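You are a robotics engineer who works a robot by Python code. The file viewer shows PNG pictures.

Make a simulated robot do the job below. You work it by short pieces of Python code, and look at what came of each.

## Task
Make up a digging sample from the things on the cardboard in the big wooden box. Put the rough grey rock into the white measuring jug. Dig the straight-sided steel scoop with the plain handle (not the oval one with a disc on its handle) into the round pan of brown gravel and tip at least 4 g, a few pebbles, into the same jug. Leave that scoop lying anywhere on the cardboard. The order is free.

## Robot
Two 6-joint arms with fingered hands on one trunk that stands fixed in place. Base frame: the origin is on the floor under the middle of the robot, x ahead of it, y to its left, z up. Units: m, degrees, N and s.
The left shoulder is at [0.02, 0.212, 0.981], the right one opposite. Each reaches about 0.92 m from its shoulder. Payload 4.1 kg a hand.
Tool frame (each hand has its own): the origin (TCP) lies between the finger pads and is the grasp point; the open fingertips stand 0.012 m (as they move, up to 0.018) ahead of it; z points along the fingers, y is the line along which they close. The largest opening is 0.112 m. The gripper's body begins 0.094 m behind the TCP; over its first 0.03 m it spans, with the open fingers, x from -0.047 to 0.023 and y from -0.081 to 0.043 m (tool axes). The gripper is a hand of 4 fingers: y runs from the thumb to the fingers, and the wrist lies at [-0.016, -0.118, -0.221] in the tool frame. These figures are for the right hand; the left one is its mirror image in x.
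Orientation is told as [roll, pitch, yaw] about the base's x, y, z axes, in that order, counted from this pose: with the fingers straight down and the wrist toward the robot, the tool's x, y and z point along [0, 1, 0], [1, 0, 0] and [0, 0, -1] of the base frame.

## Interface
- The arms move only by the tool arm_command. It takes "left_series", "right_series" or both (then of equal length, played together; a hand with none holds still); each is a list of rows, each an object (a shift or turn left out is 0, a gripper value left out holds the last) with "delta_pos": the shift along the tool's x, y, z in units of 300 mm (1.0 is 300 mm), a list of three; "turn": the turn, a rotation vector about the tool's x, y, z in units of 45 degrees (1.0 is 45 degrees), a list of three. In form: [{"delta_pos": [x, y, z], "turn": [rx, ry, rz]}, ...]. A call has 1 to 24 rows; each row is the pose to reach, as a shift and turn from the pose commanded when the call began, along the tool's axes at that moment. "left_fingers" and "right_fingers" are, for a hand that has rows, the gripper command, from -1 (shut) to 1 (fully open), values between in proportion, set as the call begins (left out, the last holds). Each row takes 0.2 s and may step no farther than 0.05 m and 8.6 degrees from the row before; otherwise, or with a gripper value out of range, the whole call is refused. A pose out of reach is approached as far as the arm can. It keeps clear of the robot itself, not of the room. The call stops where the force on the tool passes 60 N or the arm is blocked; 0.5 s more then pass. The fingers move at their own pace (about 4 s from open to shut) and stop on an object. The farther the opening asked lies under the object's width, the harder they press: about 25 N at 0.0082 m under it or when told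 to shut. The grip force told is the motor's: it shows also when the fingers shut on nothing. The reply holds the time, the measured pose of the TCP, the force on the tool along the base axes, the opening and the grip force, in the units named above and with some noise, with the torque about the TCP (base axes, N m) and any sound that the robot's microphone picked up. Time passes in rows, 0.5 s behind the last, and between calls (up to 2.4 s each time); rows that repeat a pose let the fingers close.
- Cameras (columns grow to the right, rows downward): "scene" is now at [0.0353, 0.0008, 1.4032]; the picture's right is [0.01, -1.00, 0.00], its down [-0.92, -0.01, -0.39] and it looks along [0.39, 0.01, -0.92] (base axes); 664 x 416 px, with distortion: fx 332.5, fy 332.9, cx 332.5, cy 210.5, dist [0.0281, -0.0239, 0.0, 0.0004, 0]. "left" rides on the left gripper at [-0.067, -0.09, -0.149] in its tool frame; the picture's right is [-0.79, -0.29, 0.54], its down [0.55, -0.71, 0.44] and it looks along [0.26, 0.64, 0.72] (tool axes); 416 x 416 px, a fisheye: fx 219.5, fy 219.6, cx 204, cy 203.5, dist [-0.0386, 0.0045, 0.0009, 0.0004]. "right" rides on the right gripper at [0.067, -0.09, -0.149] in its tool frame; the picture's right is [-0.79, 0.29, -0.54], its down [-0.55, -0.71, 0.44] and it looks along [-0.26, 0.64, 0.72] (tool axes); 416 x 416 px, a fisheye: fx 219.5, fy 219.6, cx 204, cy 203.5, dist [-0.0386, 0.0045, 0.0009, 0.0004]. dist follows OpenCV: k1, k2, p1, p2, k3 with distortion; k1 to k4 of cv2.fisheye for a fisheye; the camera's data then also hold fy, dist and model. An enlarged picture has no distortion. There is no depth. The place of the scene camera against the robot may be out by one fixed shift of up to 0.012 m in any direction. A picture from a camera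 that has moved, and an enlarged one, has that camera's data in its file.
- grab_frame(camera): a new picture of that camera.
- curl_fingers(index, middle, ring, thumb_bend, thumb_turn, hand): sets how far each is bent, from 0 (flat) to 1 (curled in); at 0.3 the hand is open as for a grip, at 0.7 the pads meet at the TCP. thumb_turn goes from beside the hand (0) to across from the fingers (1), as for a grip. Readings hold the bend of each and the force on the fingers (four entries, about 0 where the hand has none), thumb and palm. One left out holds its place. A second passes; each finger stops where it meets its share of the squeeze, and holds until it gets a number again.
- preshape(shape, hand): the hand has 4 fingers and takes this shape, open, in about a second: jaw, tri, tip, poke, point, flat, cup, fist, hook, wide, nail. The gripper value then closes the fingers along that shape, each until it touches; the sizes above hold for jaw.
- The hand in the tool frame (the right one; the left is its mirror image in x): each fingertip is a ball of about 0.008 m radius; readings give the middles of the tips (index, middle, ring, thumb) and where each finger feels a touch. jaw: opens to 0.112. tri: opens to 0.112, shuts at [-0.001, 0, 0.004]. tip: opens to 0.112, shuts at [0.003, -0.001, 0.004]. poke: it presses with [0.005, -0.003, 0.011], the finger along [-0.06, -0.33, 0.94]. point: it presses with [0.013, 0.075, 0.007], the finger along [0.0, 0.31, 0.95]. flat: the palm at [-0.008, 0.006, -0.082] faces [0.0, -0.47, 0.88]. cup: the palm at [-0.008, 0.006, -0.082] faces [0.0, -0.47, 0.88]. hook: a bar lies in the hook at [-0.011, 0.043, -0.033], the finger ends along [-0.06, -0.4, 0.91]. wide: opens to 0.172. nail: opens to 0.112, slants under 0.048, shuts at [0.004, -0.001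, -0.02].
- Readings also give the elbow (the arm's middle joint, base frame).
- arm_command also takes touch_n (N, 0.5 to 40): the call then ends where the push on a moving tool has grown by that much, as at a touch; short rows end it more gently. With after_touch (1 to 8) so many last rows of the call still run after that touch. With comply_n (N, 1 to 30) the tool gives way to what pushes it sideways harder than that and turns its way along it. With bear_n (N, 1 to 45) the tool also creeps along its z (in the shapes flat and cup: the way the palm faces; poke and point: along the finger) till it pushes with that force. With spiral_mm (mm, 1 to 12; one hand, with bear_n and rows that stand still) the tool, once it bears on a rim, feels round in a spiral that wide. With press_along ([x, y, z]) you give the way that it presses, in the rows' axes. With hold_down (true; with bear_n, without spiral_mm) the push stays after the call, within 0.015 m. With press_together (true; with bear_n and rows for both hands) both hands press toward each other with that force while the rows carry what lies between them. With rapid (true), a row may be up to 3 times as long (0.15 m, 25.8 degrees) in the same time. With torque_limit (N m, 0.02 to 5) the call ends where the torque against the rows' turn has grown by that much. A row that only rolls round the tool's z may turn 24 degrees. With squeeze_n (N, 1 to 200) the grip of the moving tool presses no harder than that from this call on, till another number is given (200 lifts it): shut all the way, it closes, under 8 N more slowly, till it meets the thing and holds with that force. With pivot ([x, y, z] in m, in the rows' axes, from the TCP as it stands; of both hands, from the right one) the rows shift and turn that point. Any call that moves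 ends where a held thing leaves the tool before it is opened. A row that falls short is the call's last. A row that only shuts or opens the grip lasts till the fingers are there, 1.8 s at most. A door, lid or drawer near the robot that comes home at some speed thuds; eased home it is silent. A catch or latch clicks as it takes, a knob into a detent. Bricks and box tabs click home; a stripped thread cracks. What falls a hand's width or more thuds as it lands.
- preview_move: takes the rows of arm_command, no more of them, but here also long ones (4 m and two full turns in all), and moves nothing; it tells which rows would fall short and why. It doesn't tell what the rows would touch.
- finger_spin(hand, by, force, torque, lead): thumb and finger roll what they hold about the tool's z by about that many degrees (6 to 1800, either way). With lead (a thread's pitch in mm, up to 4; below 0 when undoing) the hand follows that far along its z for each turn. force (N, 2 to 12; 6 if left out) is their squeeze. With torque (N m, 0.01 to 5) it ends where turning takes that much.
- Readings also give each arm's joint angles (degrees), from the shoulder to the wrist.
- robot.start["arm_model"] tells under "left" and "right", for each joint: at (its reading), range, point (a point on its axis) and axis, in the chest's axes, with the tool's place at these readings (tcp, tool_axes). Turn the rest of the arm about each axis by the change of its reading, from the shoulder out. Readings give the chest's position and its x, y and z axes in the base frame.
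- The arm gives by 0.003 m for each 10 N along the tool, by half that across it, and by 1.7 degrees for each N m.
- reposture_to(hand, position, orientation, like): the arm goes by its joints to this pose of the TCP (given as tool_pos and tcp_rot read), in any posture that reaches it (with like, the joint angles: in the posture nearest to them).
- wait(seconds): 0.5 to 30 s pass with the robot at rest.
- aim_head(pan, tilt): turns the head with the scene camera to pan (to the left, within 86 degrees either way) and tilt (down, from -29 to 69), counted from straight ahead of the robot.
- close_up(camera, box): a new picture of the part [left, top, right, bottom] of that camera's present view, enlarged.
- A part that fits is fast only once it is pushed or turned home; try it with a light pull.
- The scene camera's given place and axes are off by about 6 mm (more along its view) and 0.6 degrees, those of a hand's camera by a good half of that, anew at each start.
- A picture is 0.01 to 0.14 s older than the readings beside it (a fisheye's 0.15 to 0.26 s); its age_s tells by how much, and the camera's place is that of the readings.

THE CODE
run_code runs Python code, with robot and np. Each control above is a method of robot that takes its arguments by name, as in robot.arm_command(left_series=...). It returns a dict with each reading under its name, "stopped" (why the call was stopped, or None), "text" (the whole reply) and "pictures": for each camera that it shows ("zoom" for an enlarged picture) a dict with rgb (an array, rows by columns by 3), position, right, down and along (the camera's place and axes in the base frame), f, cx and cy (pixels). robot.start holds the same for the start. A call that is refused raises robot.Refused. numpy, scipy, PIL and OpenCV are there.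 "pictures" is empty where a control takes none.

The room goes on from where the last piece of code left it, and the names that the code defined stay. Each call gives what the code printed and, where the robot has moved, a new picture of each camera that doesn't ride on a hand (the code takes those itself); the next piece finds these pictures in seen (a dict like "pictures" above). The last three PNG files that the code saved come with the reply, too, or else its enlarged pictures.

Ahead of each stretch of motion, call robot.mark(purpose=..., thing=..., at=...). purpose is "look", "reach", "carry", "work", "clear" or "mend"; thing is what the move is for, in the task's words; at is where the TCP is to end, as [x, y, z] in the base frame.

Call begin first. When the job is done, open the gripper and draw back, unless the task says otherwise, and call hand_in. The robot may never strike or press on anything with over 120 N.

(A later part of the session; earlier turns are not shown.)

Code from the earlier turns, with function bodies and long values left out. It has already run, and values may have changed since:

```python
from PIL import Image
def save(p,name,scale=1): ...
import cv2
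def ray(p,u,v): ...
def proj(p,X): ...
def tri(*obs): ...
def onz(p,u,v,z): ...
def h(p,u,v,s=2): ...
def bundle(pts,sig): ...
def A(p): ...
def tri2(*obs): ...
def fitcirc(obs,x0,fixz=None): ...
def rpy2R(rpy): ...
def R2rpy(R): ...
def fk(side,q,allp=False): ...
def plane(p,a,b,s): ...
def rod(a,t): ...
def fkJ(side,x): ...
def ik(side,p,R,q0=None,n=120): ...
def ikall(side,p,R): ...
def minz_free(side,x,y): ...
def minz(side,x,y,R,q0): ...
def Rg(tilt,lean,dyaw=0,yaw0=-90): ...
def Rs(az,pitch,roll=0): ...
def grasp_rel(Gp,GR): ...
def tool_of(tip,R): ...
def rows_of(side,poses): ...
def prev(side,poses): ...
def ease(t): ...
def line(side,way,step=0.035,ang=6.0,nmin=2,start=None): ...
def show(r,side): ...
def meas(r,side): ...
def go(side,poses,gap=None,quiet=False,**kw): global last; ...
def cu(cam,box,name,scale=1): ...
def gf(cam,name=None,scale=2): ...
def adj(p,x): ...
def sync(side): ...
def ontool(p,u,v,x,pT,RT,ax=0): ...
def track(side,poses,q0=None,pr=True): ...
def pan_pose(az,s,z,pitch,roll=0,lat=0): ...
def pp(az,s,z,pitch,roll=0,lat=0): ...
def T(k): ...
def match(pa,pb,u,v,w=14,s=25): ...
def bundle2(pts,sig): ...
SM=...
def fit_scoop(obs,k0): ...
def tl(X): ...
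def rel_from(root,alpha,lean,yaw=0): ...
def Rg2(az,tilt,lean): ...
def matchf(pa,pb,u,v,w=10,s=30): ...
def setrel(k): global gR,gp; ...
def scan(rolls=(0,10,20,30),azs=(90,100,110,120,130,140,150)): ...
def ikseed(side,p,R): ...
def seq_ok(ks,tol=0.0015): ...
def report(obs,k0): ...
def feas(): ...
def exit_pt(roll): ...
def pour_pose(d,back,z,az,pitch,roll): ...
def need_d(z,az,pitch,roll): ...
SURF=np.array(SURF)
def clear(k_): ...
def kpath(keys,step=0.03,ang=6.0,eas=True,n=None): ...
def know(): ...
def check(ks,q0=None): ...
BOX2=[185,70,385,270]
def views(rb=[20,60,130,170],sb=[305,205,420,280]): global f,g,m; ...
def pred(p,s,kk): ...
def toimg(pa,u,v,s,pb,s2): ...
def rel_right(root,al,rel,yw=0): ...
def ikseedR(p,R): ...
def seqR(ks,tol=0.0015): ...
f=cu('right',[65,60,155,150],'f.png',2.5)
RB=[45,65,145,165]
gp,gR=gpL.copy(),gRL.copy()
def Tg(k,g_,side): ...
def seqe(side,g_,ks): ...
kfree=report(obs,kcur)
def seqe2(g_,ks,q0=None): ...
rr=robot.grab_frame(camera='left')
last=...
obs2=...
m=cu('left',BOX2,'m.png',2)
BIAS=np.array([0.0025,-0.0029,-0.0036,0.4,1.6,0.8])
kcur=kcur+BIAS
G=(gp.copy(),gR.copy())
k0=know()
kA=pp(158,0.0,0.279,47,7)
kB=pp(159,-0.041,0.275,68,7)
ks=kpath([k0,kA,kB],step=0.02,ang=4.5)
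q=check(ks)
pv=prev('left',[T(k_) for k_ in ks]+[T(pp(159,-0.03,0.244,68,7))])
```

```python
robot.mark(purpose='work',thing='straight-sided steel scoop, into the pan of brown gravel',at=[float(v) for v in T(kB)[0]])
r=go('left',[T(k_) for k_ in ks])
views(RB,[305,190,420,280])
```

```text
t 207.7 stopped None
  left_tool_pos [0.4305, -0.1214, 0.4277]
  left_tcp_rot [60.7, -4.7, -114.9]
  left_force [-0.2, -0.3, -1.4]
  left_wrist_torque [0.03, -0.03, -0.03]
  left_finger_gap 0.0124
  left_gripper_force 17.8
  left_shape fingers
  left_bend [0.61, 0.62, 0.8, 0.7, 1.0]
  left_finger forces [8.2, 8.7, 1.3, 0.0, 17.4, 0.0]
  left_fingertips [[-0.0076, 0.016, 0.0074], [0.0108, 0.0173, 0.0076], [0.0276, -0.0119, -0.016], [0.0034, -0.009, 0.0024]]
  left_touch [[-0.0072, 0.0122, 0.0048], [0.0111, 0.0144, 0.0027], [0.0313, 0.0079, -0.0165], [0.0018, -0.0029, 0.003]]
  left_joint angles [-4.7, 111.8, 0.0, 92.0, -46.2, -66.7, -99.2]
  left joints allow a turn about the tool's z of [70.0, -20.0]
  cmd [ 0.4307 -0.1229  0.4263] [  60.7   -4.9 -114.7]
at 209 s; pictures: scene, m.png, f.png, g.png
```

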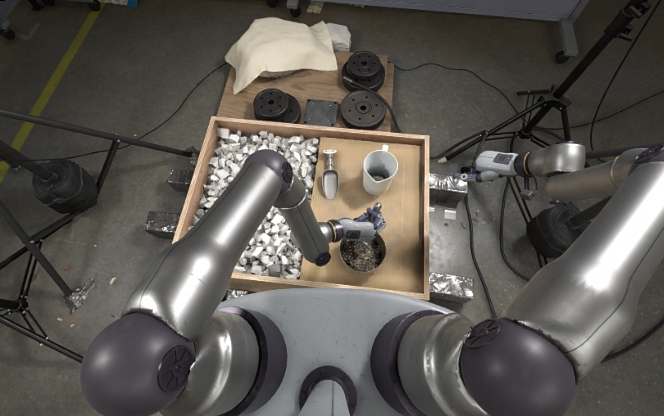

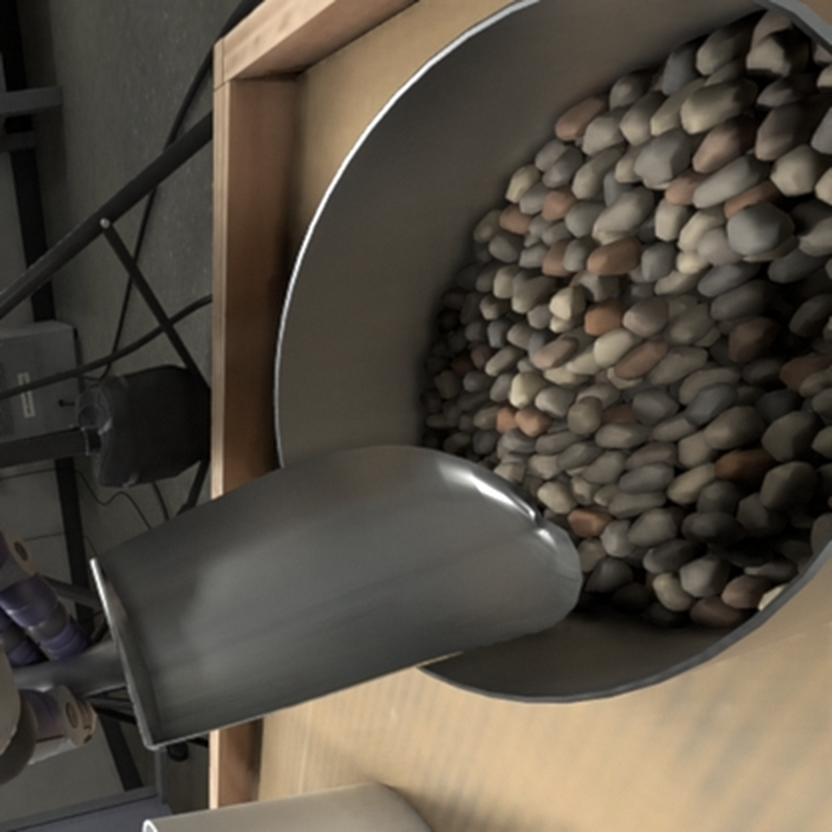

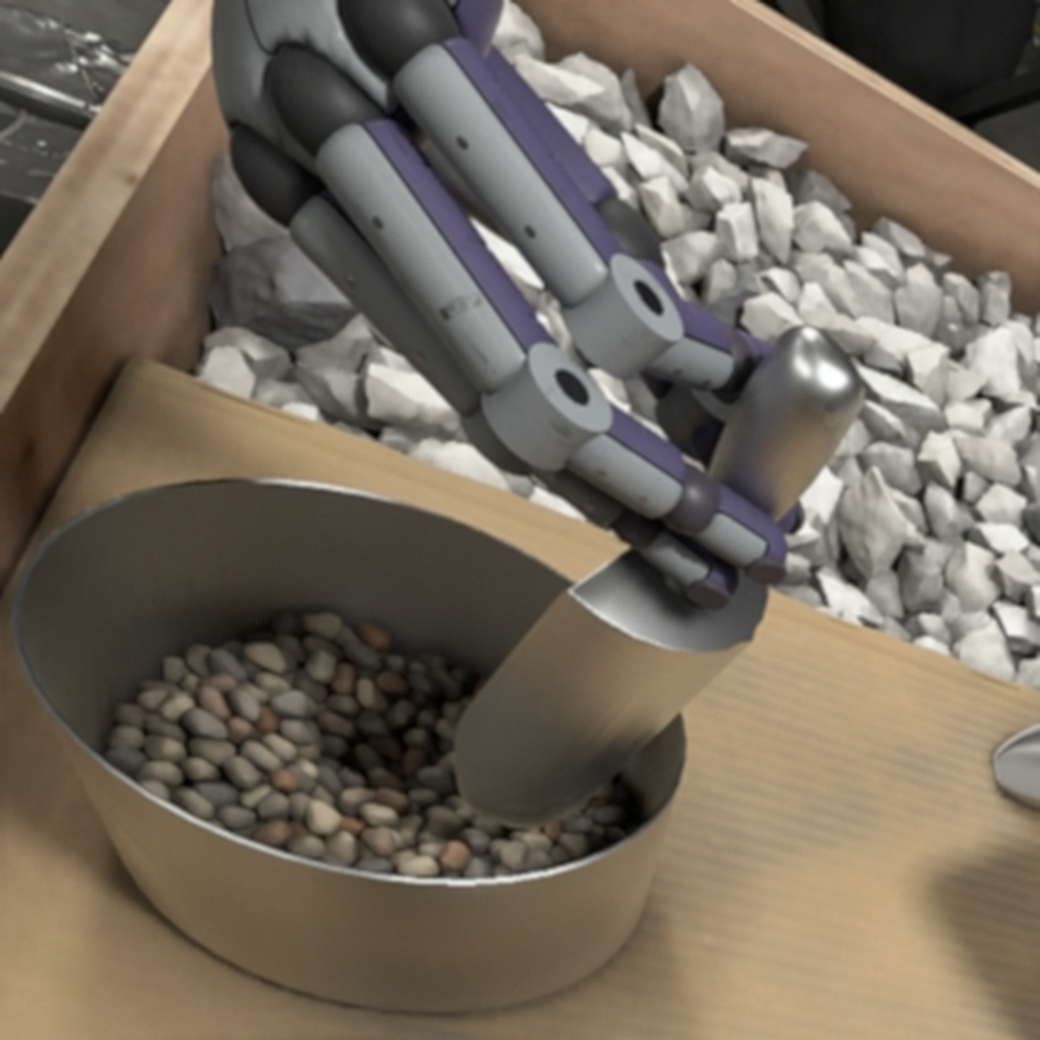

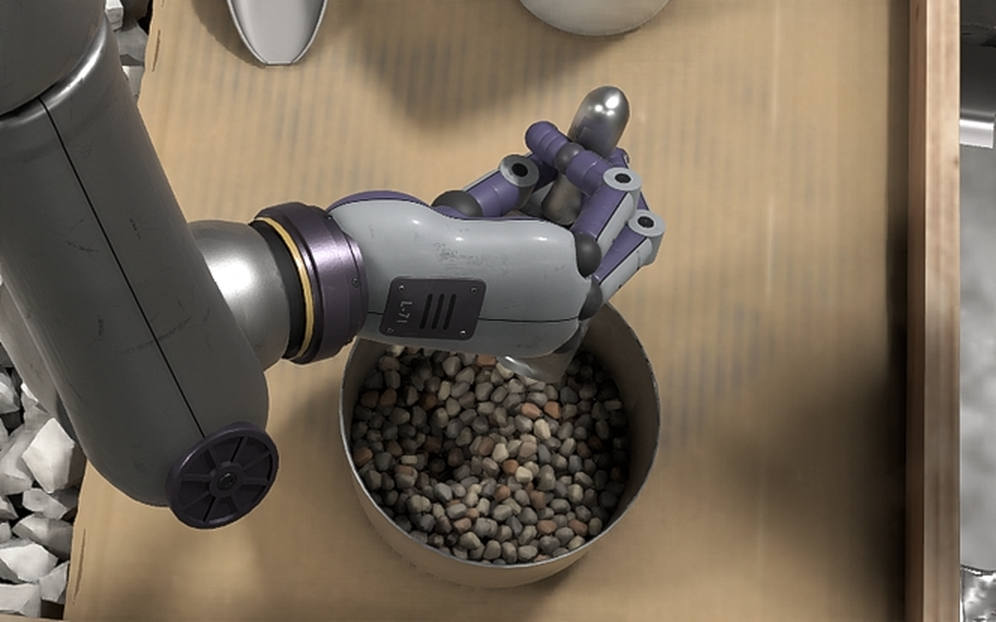

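```python
print(know().round(4))
obs2=[('L',h(m,151,749)),('R',h(m,92,559)),('tip',h(m,546,511)),('tip',h(g,532,378,1.5)),('end',h(g,606,110,1.5)),('end',h(f,818,372,2.5)),('R',h(f,568,591,2.5))]
kfit=report(obs2,know()); print(clear(kfit))
for n in SM:
    X=kfit[:3]+Rs(*kfit[3:])@SM[n]
    print(n, (np.array(proj(A(m),X))*2).round(), (np.array(proj(A(f),X))*2.5).round(), (np.array(proj(A(g),X))*1.5).round())
m2=cu('left',BOX2,'m.png',2)
```

```text
[  0.3918  -0.1127   0.275  159.      68.       7.    ]
scoop [  0.3971  -0.1073   0.2755 150.4786  68.889    1.6673] err 6.2 root [-0.0234  0.0013  0.0075] alpha 13.9 yaw 5.7 rel 3.4 wrist [-0.189 -0.109  0.246]
[0.0127, 0.0924, 0.0772, 0.2755]
L [[157. 743.]] [[722. 490.]] [[485. 190.]]
R [[ 92. 556.]] [[567. 586.]] [[619. 264.]]
tip [[532. 504.]] [[544. 813.]] [[505. 357.]]
root [[131. 655.]] [[696. 579.]] [[565. 207.]]
end [[-71. 729.]] [[822. 373.]] [[605. 104.]]
at 211 s; pictures: m.png
```

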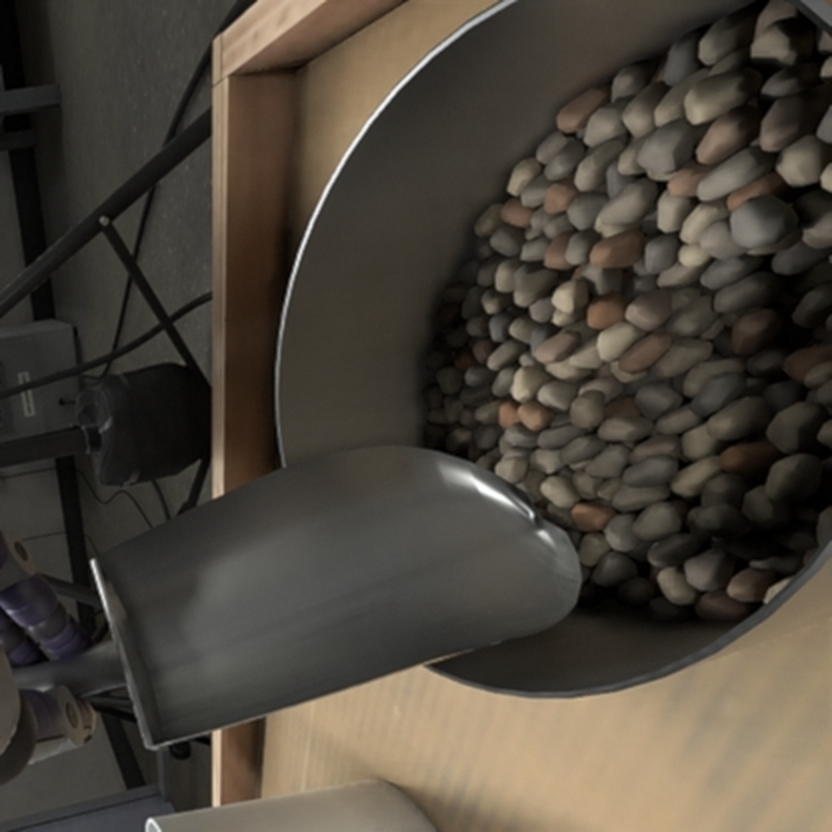

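```python
obs2=[('L',h(m,151,749)),('R',h(m,92,559)),('tip',h(m,546,511)),('end',h(g,606,110,1.5)),('end',h(f,818,372,2.5)),('R',h(f,568,591,2.5))]
kfit=report(obs2,kfit); print(clear(kfit))
def overlay(k,p,s,name):
    im=cv2.resize(np.ascontiguousarray(p['rgb']).astype(np.uint8),None,fx=s,fy=s,interpolation=cv2.INTER_CUBIC)
    for u,v in proj(A(p),k[:3]+SURF@Rs(*k[3:]).T): cv2.circle(im,(int((u+.5)*s),int((v+.5)*s)),1,(255,0,0),-1)
    Image.fromarray(im).save(name)
from PIL import Image
overlay(kfit,f,2.5,'f.png')
G=(gp.copy(),gR.copy())
for az in (150,155,160,165):
  for roll in (0,5,10):
    es,qs=seqe2(G,[pp(az,s,z,pi,roll) for s,pi,z in [(-0.038,68,.268),(-0.03,67,.244),(0.02,50,.243),(0.058,34,.243),(0.064,22,.27),(0.064,8,.315)]])
    print(az,roll,(es*1000).round(),qs[:,1])
```

```text
scoop [  0.3976  -0.1015   0.2769 146.4868  68.2387  -3.7173] err 1.0 root [-0.0229 -0.0001  0.006 ] alpha 13.4 yaw 7.5 rel 1.5 wrist [-0.183 -0.116  0.242]
[0.0133, 0.0924, 0.0783, 0.2769]
150 0 [ 0.  0.  0.  0.  0. 10.] [114.3 117.5 113.2 113.3 113.4 118. ]
150 5 [ 0.  0.  0.  0.  0. 15.] [113.5 116.8 113.1 113.9 115.  118. ]
150 10 [ 0.  0.  0.  0.  0. 21.] [113.2 116.7 113.5 115.2 118.  118. ]
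155 0 [0. 1. 0. 0. 0. 4.] [115.1 118.  113.7 113.4 112.7 118. ]
155 5 [0. 0. 0. 0. 0. 8.] [114.1 117.4 113.4 113.7 113.7 118. ]
155 10 [ 0.  0.  0.  0.  0. 14.] [113.5 117.  113.5 114.6 115.9 118. ]
160 0 [0. 6. 0. 0. 0. 0.] [116.1 118.  114.4 113.6 112.3 116.8]
160 5 [0. 1. 0. 0. 0. 2.] [114.9 118.  113.9 113.7 112.9 118. ]
160 10 [0. 0. 0. 0. 0. 7.] [114.1 117.5 113.8 114.3 114.4 118. ]
165 0 [ 0. 10.  0.  0.  0.  0.] [117.2 118.  115.2 113.8 112.  113.8]
165 5 [0. 5. 0. 0. 0. 0.] [115.9 118.  114.5 113.8 112.4 115.3]
165 10 [0. 1. 0. 0. 0. 0.] [114.9 118.  114.2 114.2 113.4 117.7]
at 211 s; pictures: f.png
```

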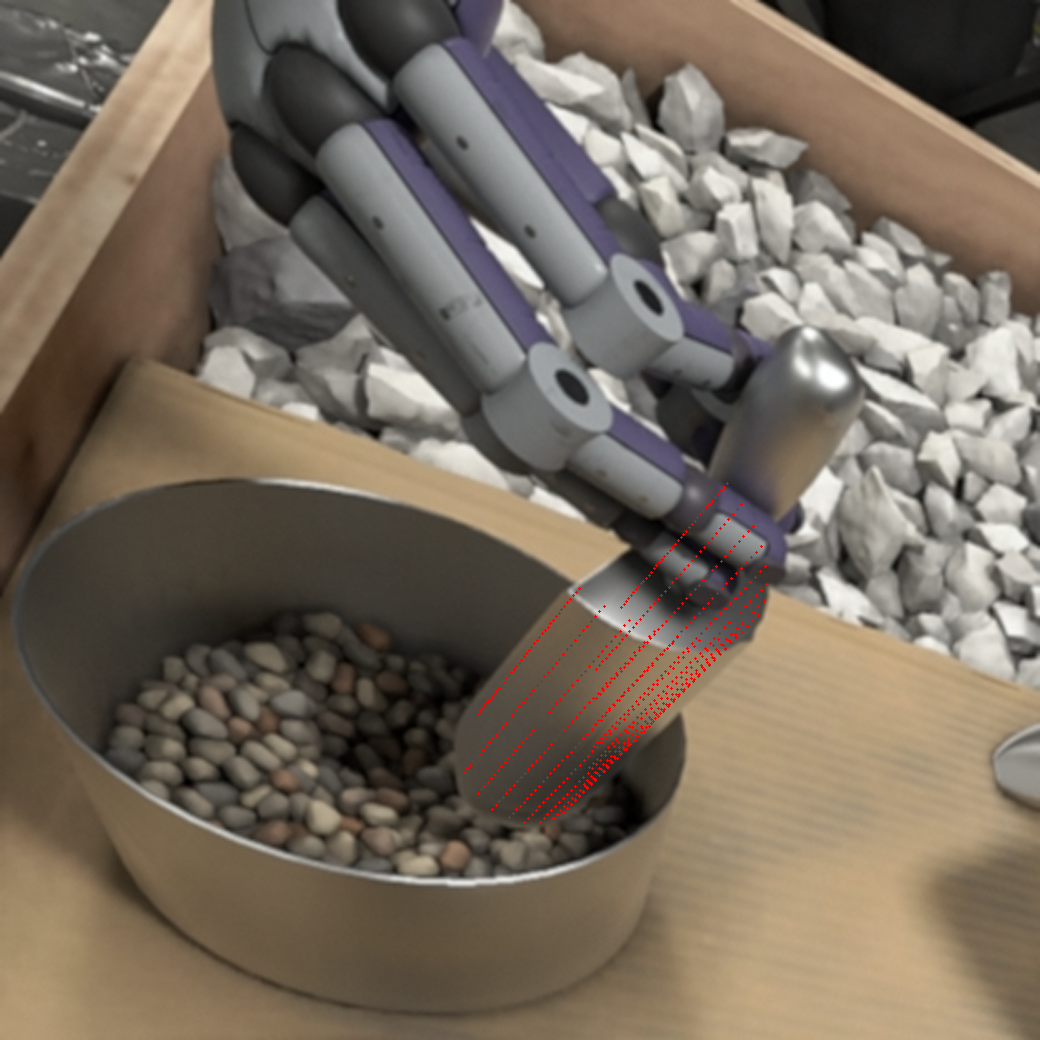

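```python
sync('left'); k0=know()
kC=pp(152,-0.039,0.267,68,1,lat=-0.005); kD=pp(155,-0.022,0.244,64,4)
ks=kpath([k0,kC,kD],step=0.005,ang=2,eas=False)
q=check(ks)
robot.mark(purpose='work',thing='straight-sided steel scoop, dig into the brown gravel',at=[float(v) for v in T(kD)[0]])
r=go('left',[T(k_) for k_ in ks]+[T(kD)]*1,touch_n=5.0)
print(know().round(4))
views(RB,[305,190,420,280])
```

```text
[ 0.396 -0.106  0.274] [148.  68.  -2.] [ -4.7 112.5  91.  -46.4 -67.  -98.3] 0.0 [0.0142, 0.09, 0.0758, 0.2744]
[ 0.394 -0.109  0.272] [150.  68.  -1.] [ -4.9 113.3  90.2 -46.2 -67.3 -97.6] 0.0 [0.0144, 0.0875, 0.073, 0.2717]
[ 0.392 -0.111  0.269] [151.  68.   0.] [ -4.9 113.9  89.5 -46.3 -67.5 -97.1] 0.0 [0.0146, 0.0846, 0.0701, 0.2688]
[ 0.389 -0.112  0.266] [152.  68.   1.] [ -4.6 114.4  89.  -46.6 -67.5 -96.8] 0.0 [0.0151, 0.0814, 0.067, 0.2657]
[ 0.387 -0.112  0.262] [153.  68.   2.] [ -4.2 114.8  88.4 -46.9 -67.2 -96.4] 0.0 [0.0157, 0.0779, 0.0637, 0.2625]
[ 0.385 -0.112  0.259] [154.  67.   3.] [ -4.  115.3  87.8 -47.1 -66.8 -95.8] 0.0 [0.016, 0.0742, 0.0602, 0.2591]
[ 0.382 -0.111  0.256] [154.  67.   3.] [ -3.8 115.6  87.1 -47.4 -66.2 -95.1] 0.0 [0.0162, 0.0702, 0.0564, 0.2556]
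[ 0.379 -0.11   0.252] [155.  66.   4.] [ -3.6 116.   86.4 -47.6 -65.4 -94.3] 0.0 [0.0163, 0.0659, 0.0524, 0.2519]
[ 0.376 -0.109  0.248] [155.  65.   4.] [ -3.4 116.3  85.8 -47.7 -64.5 -93.5] 0.0 [0.0162, 0.0613, 0.0482, 0.248]
[ 0.373 -0.107  0.244] [155.  64.   4.] [ -3.2 116.5  85.1 -47.9 -63.5 -92.7] 0.0 [0.0162, 0.0565, 0.0439, 0.244]
t 213.5 stopped stopped in row 9 (left hand): the force on the tool changed by as much as was asked; the commanded pose now lies on the row's line, as far along as the tool got
  left_tool_pos [0.4233, -0.1269, 0.4038]
  left_tcp_rot [58.4, -7.3, -113.2]
  left_force [0.7, -0.6, -1.5]
  left_wrist_torque [0.05, -0.08, -0.01]
  left_finger_gap 0.0083
  left_gripper_force 18.0
  left_shape fingers
  left_bend [0.65, 0.64, 0.8, 0.7, 1.0]
  left_finger forces [8.4, 8.1, 5.0, 0.1, 14.4, 0.0]
  left_fingertips [[-0.0068, 0.0134, 0.0062], [0.0118, 0.0136, 0.007], [0.0285, -0.0108, -0.0159], [-0.0001, -0.0093, 0.0045]]
  left_touch [[-0.0068, 0.01, 0.0004], [0.012, 0.012, 0.0016], [0.0298, 0.0048, -0.0166], [-0.0025, -0.0042, 0.0011]]
  left_joint angles [-4.0, 115.7, 0.0, 86.9, -47.2, -66.0, -94.6]
  left joints allow a turn about the tool's z of [70.0, -10.0]
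  stopped in row 9 (left hand) the force on the tool changed by as much as was asked; the commanded pose now lies on the row's line, as far along as the tool got
  cmd [ 0.4233 -0.1269  0.4038] [  58.4   -7.3 -113.2]
[  0.3817  -0.1117   0.2546 154.6271  66.2017   3.5262]
at 215 s; pictures: scene, m.png, f.png, g.png
```

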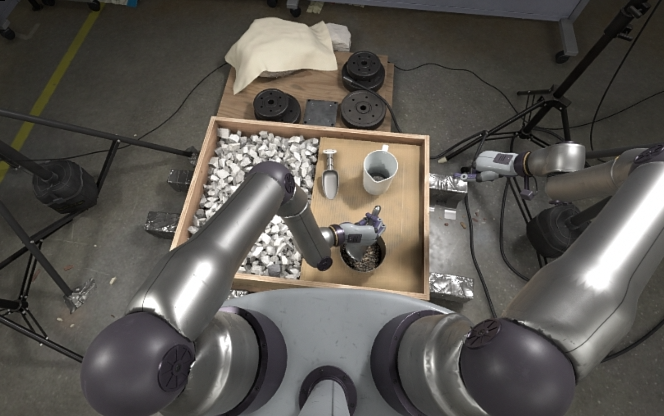

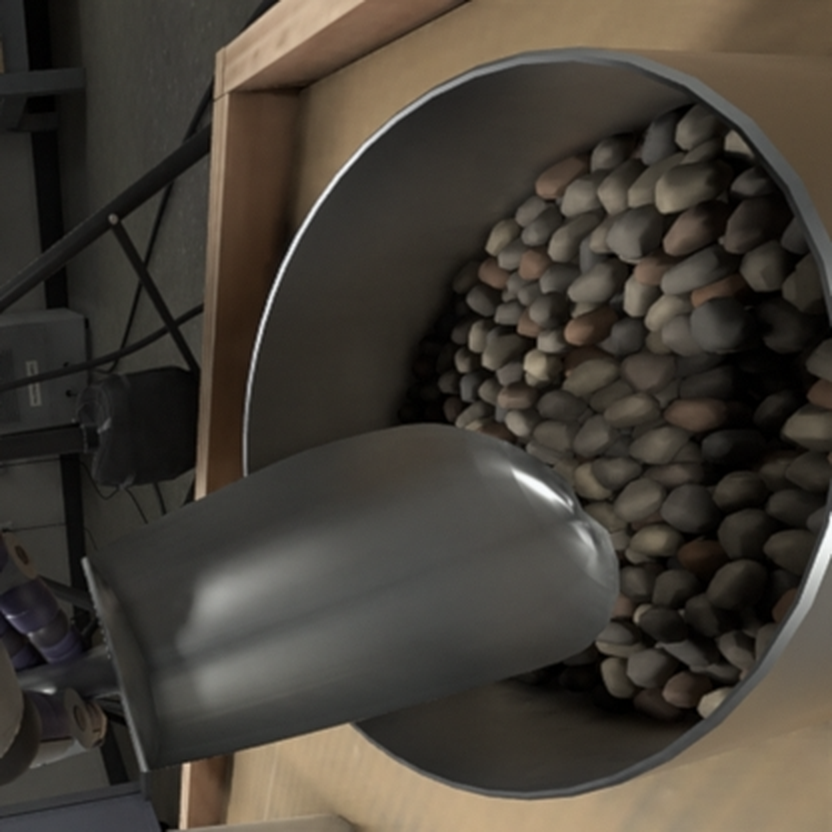

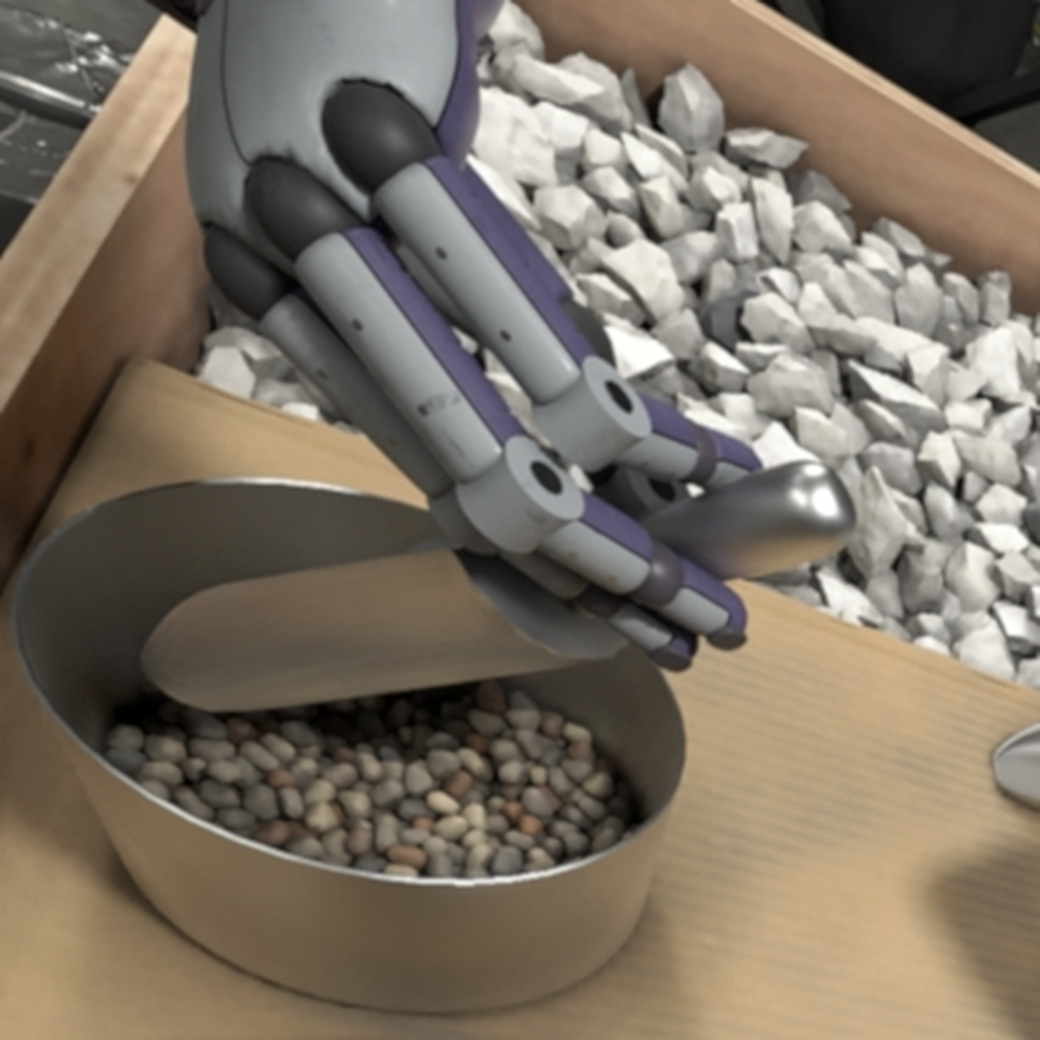

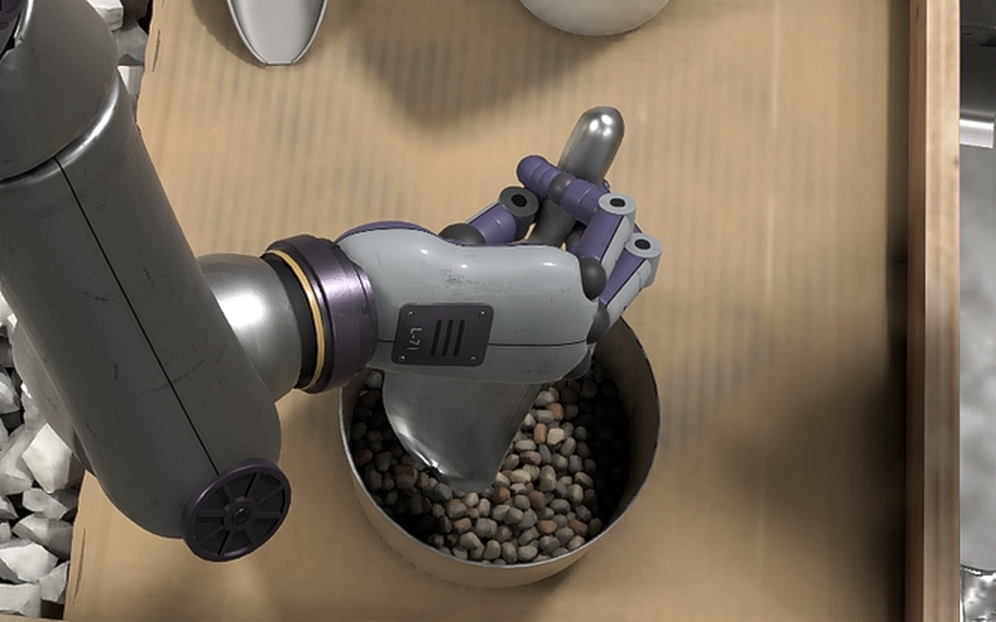

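```python
obs2=[('L',h(m,143,771)),('R',h(m,83,558)),('tip',h(m,585,503)),('end',h(g,601,129,1.5)),('end',h(f,811,508,2.5)),('R',h(f,453,549,2.5))]
k_=know(); k_[4]=48; k_[0]-=0.03; k_[2]+=0.02
kfit=report(obs2,k_); print(clear(kfit))
overlay(kfit,f,2.5,'f.png')
m2=cu('left',BOX2,'m.png',2)
print(r['text'])
```

```text
scoop [  0.3702  -0.0991   0.2608 143.2714  61.2513  19.0784] err 3.1 root [-0.0231 -0.0012  0.0015] alpha 8.1 yaw 10.2 rel 26.8 wrist [-0.154 -0.009  0.27 ]
[0.0173, 0.07, 0.0577, 0.2608]
time_s: 213.5
left_tool_pos: [0.4233, -0.1269, 0.4038]
left_tcp_rot: [58.4, -7.3, -113.2]
left_force: [0.7, -0.6, -1.5]
left_wrist_torque: [0.05, -0.08, -0.01]
left_finger_gap: 0.0083
left_gripper_force: 18.0
left_shape: fingers
left_bend: [0.65, 0.64, 0.8, 0.7, 1.0]
left_finger forces: [8.4, 8.1, 5.0, 0.1, 14.4, 0.0]
left_fingertips: [[-0.0068, 0.0134, 0.0062], [0.0118, 0.0136, 0.007], [0.0285, -0.0108, -0.0159], [-0.0001, -0.0093, 0.0045]]
left_touch: [[-0.0068, 0.01, 0.0004], [0.012, 0.012, 0.0016], [0.0298, 0.0048, -0.0166], [-0.0025, -0.0042, 0.0011]]
left_joint angles: [-4.0, 115.7, 0.0, 86.9, -47.2, -66.0, -94.6]
left_elbow: [0.338, 0.1249, 0.8034]
right_tool_pos: [0.5004, -0.4188, 0.5185]
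right_tcp_rot: [0.2, -0.2, 55.0]
right_force: [0.5, -0.5, 0.1]
right_wrist_torque: [-0.03, 0.0, -0.01]
right_finger_gap: 0.0
right_gripper_force: 25.0
right_shape: hook
right_bend: [1.0, 1.0, 1.0, 0.82, 0.13]
right_finger forces: [0.0, 0.0, 0.0, 0.1, 0.0, 0.1]
right_fingertips: [[0.0058, -0.0209, -0.0655], [-0.0115, -0.0264, -0.0696], [-0.027, -0.0293, -0.0782], [0.0426, 0.0579, -0.0481]]
right_joint angles: [45.8, 70.5, 0.0, 81.5, -131.8, -30.9, 33.0]
right_elbow: [0.2732, -0.4879, 0.9776]
left joints allow a turn about the tool's z of: [70.0, -10.0]
chest position: [0.0001, -0.0001, 0.9813]
chest axes: [[1.0, 0.0, 0.0], [0.0, 1.0, 0.0], [0.0, 0.0, 1.0]]
head pan, tilt: [0.7, 66.9]
stopped in row 9 (left hand): the force on the tool changed by as much as was asked; the commanded pose now lies on the row's line, as far along as the tool got
at 217 s; pictures: f.png, m.png
```

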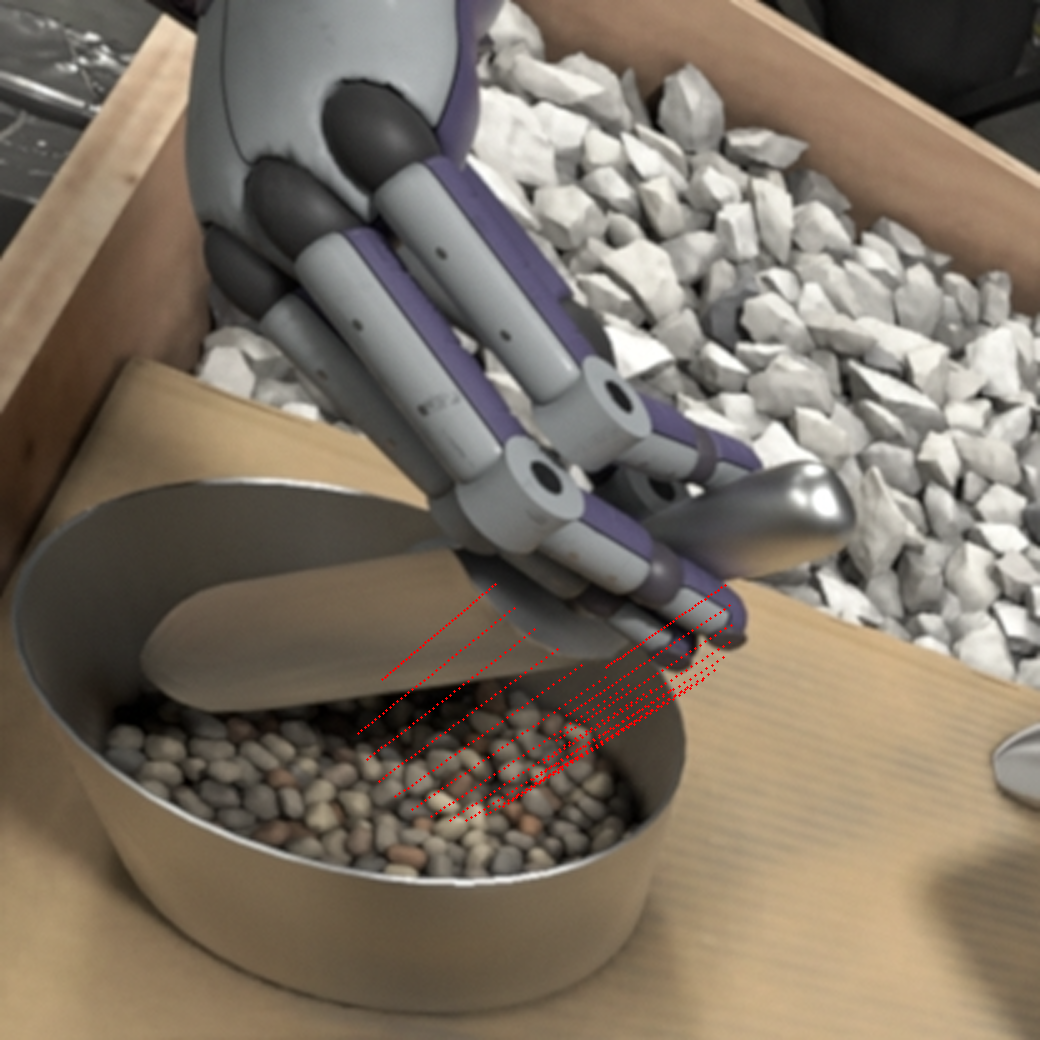

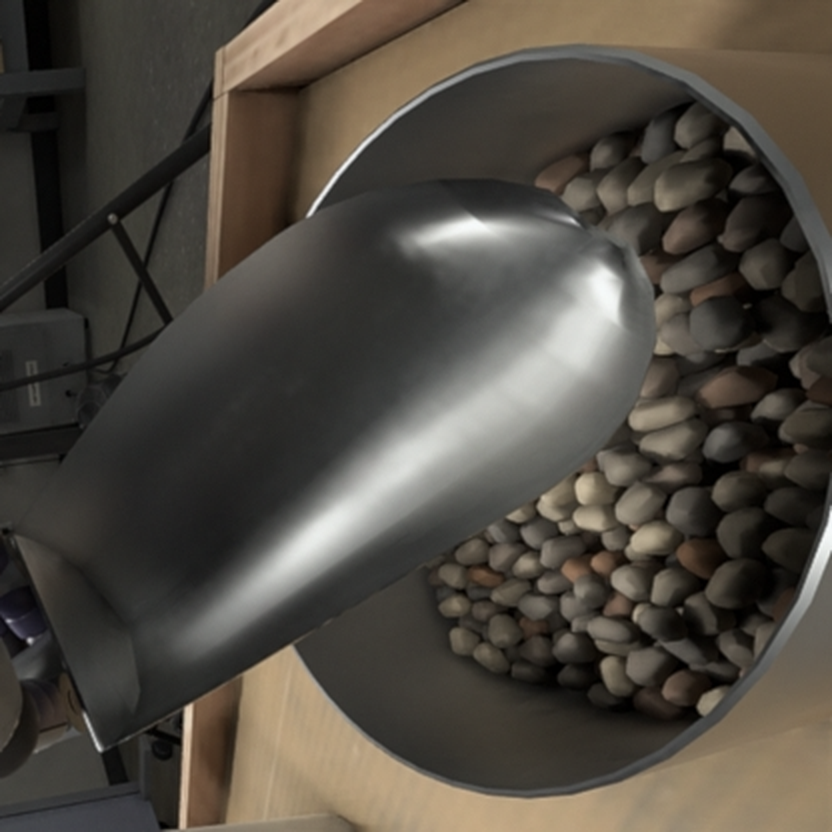

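```python
last=robot.wait(seconds=0.5); show(last,'left')
views(RB,[305,190,420,280])
```

```text
t 219.9 stopped None
  left_tool_pos [0.4212, -0.1275, 0.4046]
  left_tcp_rot [58.0, -7.7, -113.2]
  left_force [0.6, -1.3, -1.5]
  left_mean force [-0.48, -0.03, -0.83]
  left_wrist_torque [-0.02, -0.02, 0.01]
  left_finger_gap 0.0
  left_gripper_force 20.4
  left_shape fingers
  left_bend [0.71, 0.67, 0.8, 0.72, 1.0]
  left_finger forces [8.6, 9.3, 7.1, 0.1, 16.0, 0.0]
  left_fingertips [[-0.0071, 0.0065, 0.0041], [0.0108, 0.0115, 0.0052], [0.0285, -0.0108, -0.0159], [-0.0007, -0.0045, 0.0016]]
  left_touch [[-0.0069, 0.0102, -0.0166], [0.0138, 0.0122, -0.0041], [0.0275, 0.0036, -0.0162], [-0.0009, -0.0031, -0.0089]]
  left_joint angles [-4.0, 115.6, 0.0, 87.1, -47.2, -65.9, -94.2]
at 221 s; pictures: scene, m.png, f.png, g.png
```

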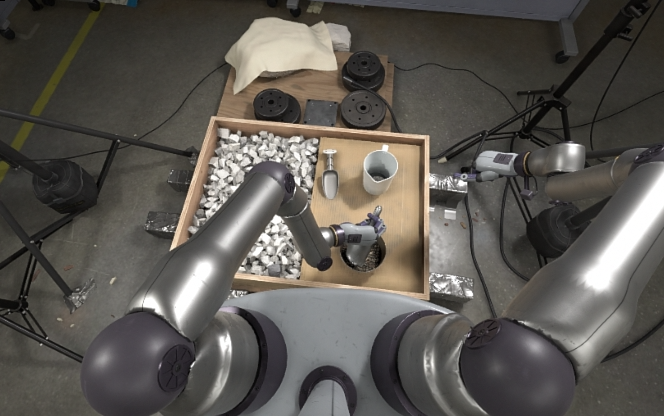

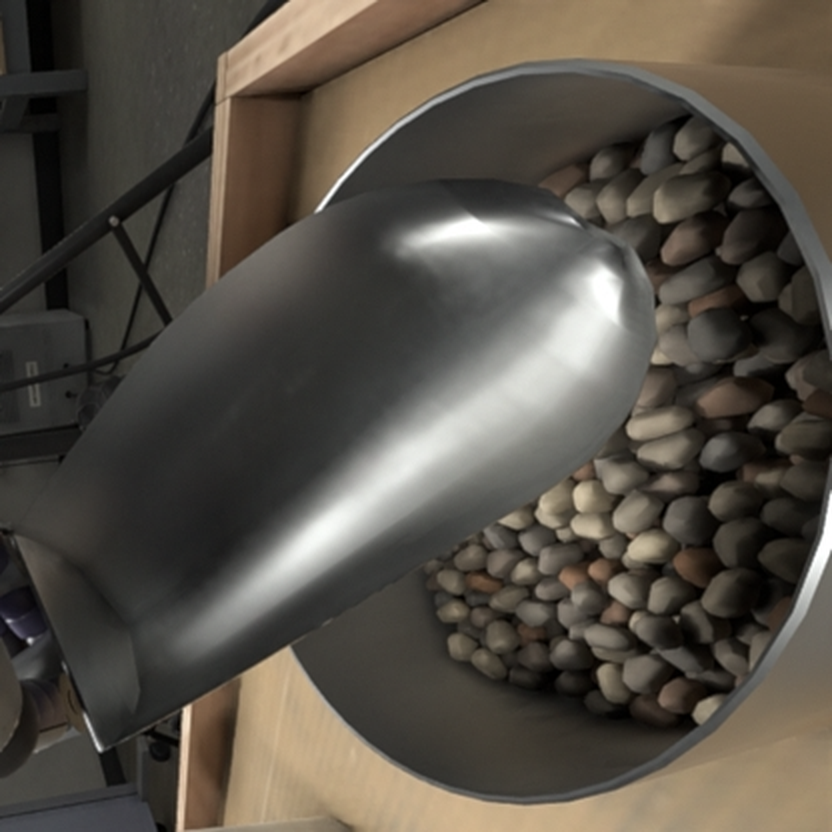

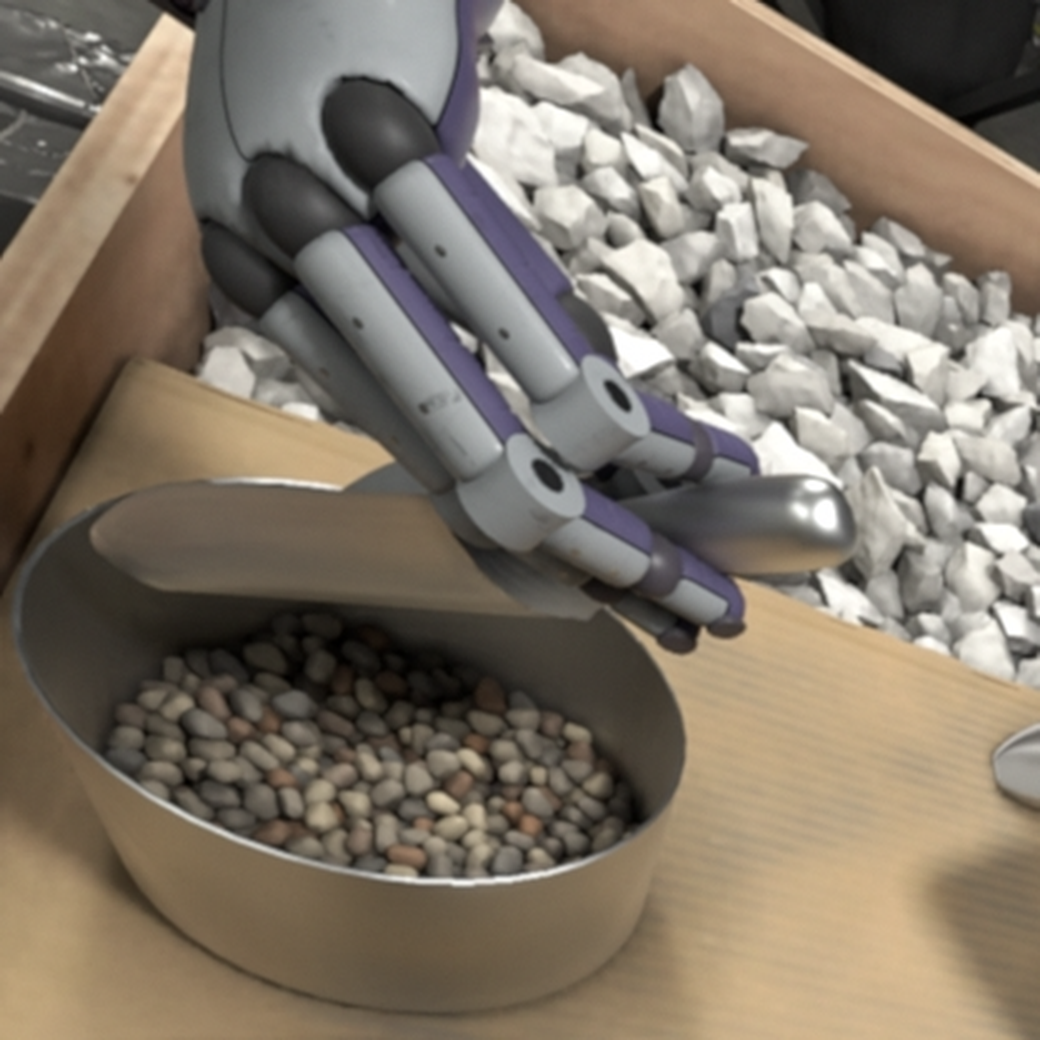

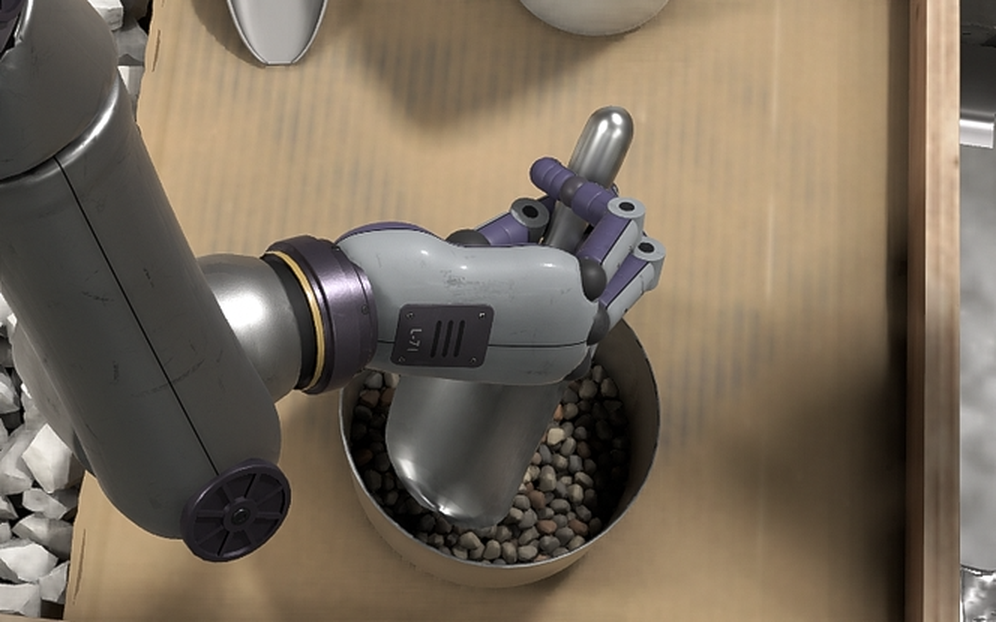

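```python
obs2=[('L',h(m,100,751)),('R',h(m,0,526)),('tip',h(m,592,226)),('tip',h(g,441,514,1.5)),('end',h(g,610,130,1.5)),('end',h(f,812,522,2.5))]
k_=kfit.copy(); k_[4]=38; k_[0]=0.32; k_[1]=-0.08; k_[2]=0.31
kfit=report(obs2,k_); print(clear(kfit))
overlay(kfit,f,2.5,'f.png')
RAKE=[(-0.04,60,.264),(0.0,58,.252),(0.035,52,.248),(0.055,36,.248),(0.064,22,.27),(0.064,8,.315)]
for al in (8,16,22,28):
  for rl in (0,15,30):
    g_=rel_from([-0.024,0.0,-0.009+0.024*np.tan(np.radians(al))],al,rl,4)
    o={}
    for roll in (0,8,16,24):
        o[roll]=[az for az in range(130,211,10) if seqe2(g_,[pp(az,s,z,pi,roll) for s,pi,z in RAKE[:5]])[0].max()<0.001]
    print(al,rl,{r_:(v[0],v[-1]) for r_,v in o.items() if v})
```

```text
scoop [  0.3048  -0.0725   0.3084 150.6776  36.059   17.4204] err 1.7 root [-0.0223 -0.0003 -0.0242] alpha -16.7 yaw 8.3 rel 17.2 wrist [-0.072 -0.056  0.235]
[0.0181, 0.0708, 0.079, 0.3084]
8 0 {0: (140, 160), 8: (160, 170), 16: (170, 170)}
8 15 {0: (130, 140), 8: (130, 150), 16: (150, 160), 24: (160, 170)}
8 30 {8: (130, 140), 16: (130, 150), 24: (140, 160)}
16 0 {0: (150, 180), 8: (160, 190), 16: (170, 190), 24: (190, 190)}
16 15 {0: (140, 170), 8: (150, 180), 16: (160, 180), 24: (170, 190)}
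16 30 {0: (140, 140), 8: (130, 140), 16: (140, 170), 24: (150, 180)}
22 0 {0: (160, 200), 8: (170, 200), 16: (180, 200), 24: (190, 200)}
22 15 {0: (160, 200), 8: (160, 200), 16: (160, 200), 24: (170, 200)}
22 30 {0: (130, 150), 16: (160, 200), 24: (160, 200)}
28 0 {0: (170, 210), 8: (180, 210), 16: (180, 210), 24: (190, 210)}
28 15 {0: (170, 210), 8: (170, 210), 16: (170, 210), 24: (180, 210)}
28 30 {0: (210, 210), 8: (170, 210), 16: (170, 210), 24: (170, 210)}
at 221 s; pictures: f.png
```

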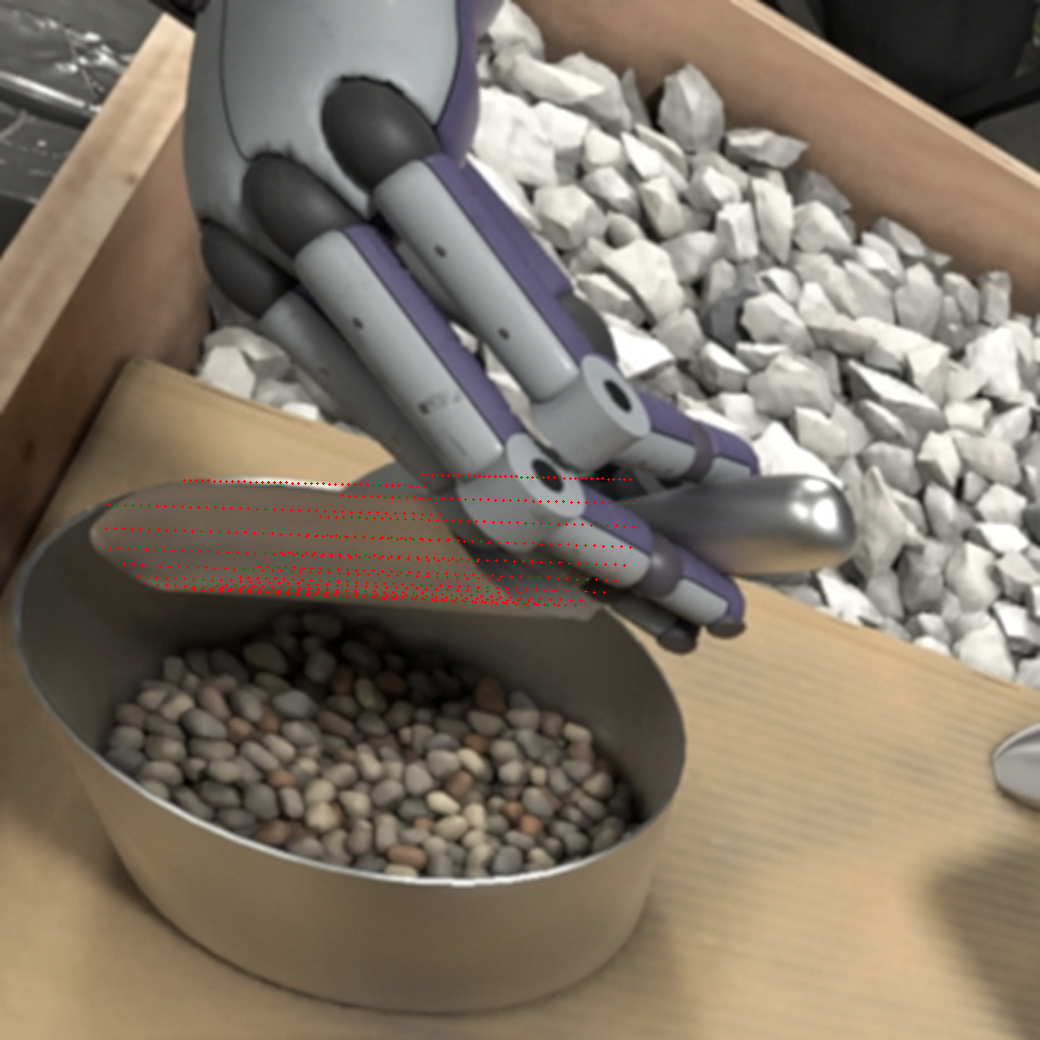

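```python
robot.mark(purpose='mend',thing='straight-sided steel scoop',at=[float(v) for v in last['left_tool_pos']])
r=robot.curl_fingers(hand='left',index=0.68,middle=0.665,thumb_bend=0.69); last=r; show(r,'left')
views(RB,[305,190,420,280])
```

```text
t 222.1 stopped None
  left_tool_pos [0.4212, -0.1275, 0.4048]
  left_tcp_rot [57.9, -7.6, -113.1]
  left_force [0.3, 0.5, 0.3]
  left_mean force [0.26, -0.39, -0.45]
  left_wrist_torque [-0.01, -0.03, 0.04]
  left_finger_gap 0.0082
  left_gripper_force 0.1
  left_shape fingers
  left_bend [0.68, 0.66, 0.81, 0.69, 1.0]
  left_finger forces [0.0, 0.0, 0.0, 0.1, 0.0, 0.1]
  left_fingertips [[-0.0068, 0.0105, 0.004], [0.0108, 0.013, 0.0046], [0.0272, -0.0142, -0.0175], [-0.0002, -0.0127, 0.0042]]
  left_joint angles [-4.0, 115.5, 0.0, 87.2, -47.1, -65.8, -94.2]
at 223 s; pictures: scene, m.png, f.png, g.png
```

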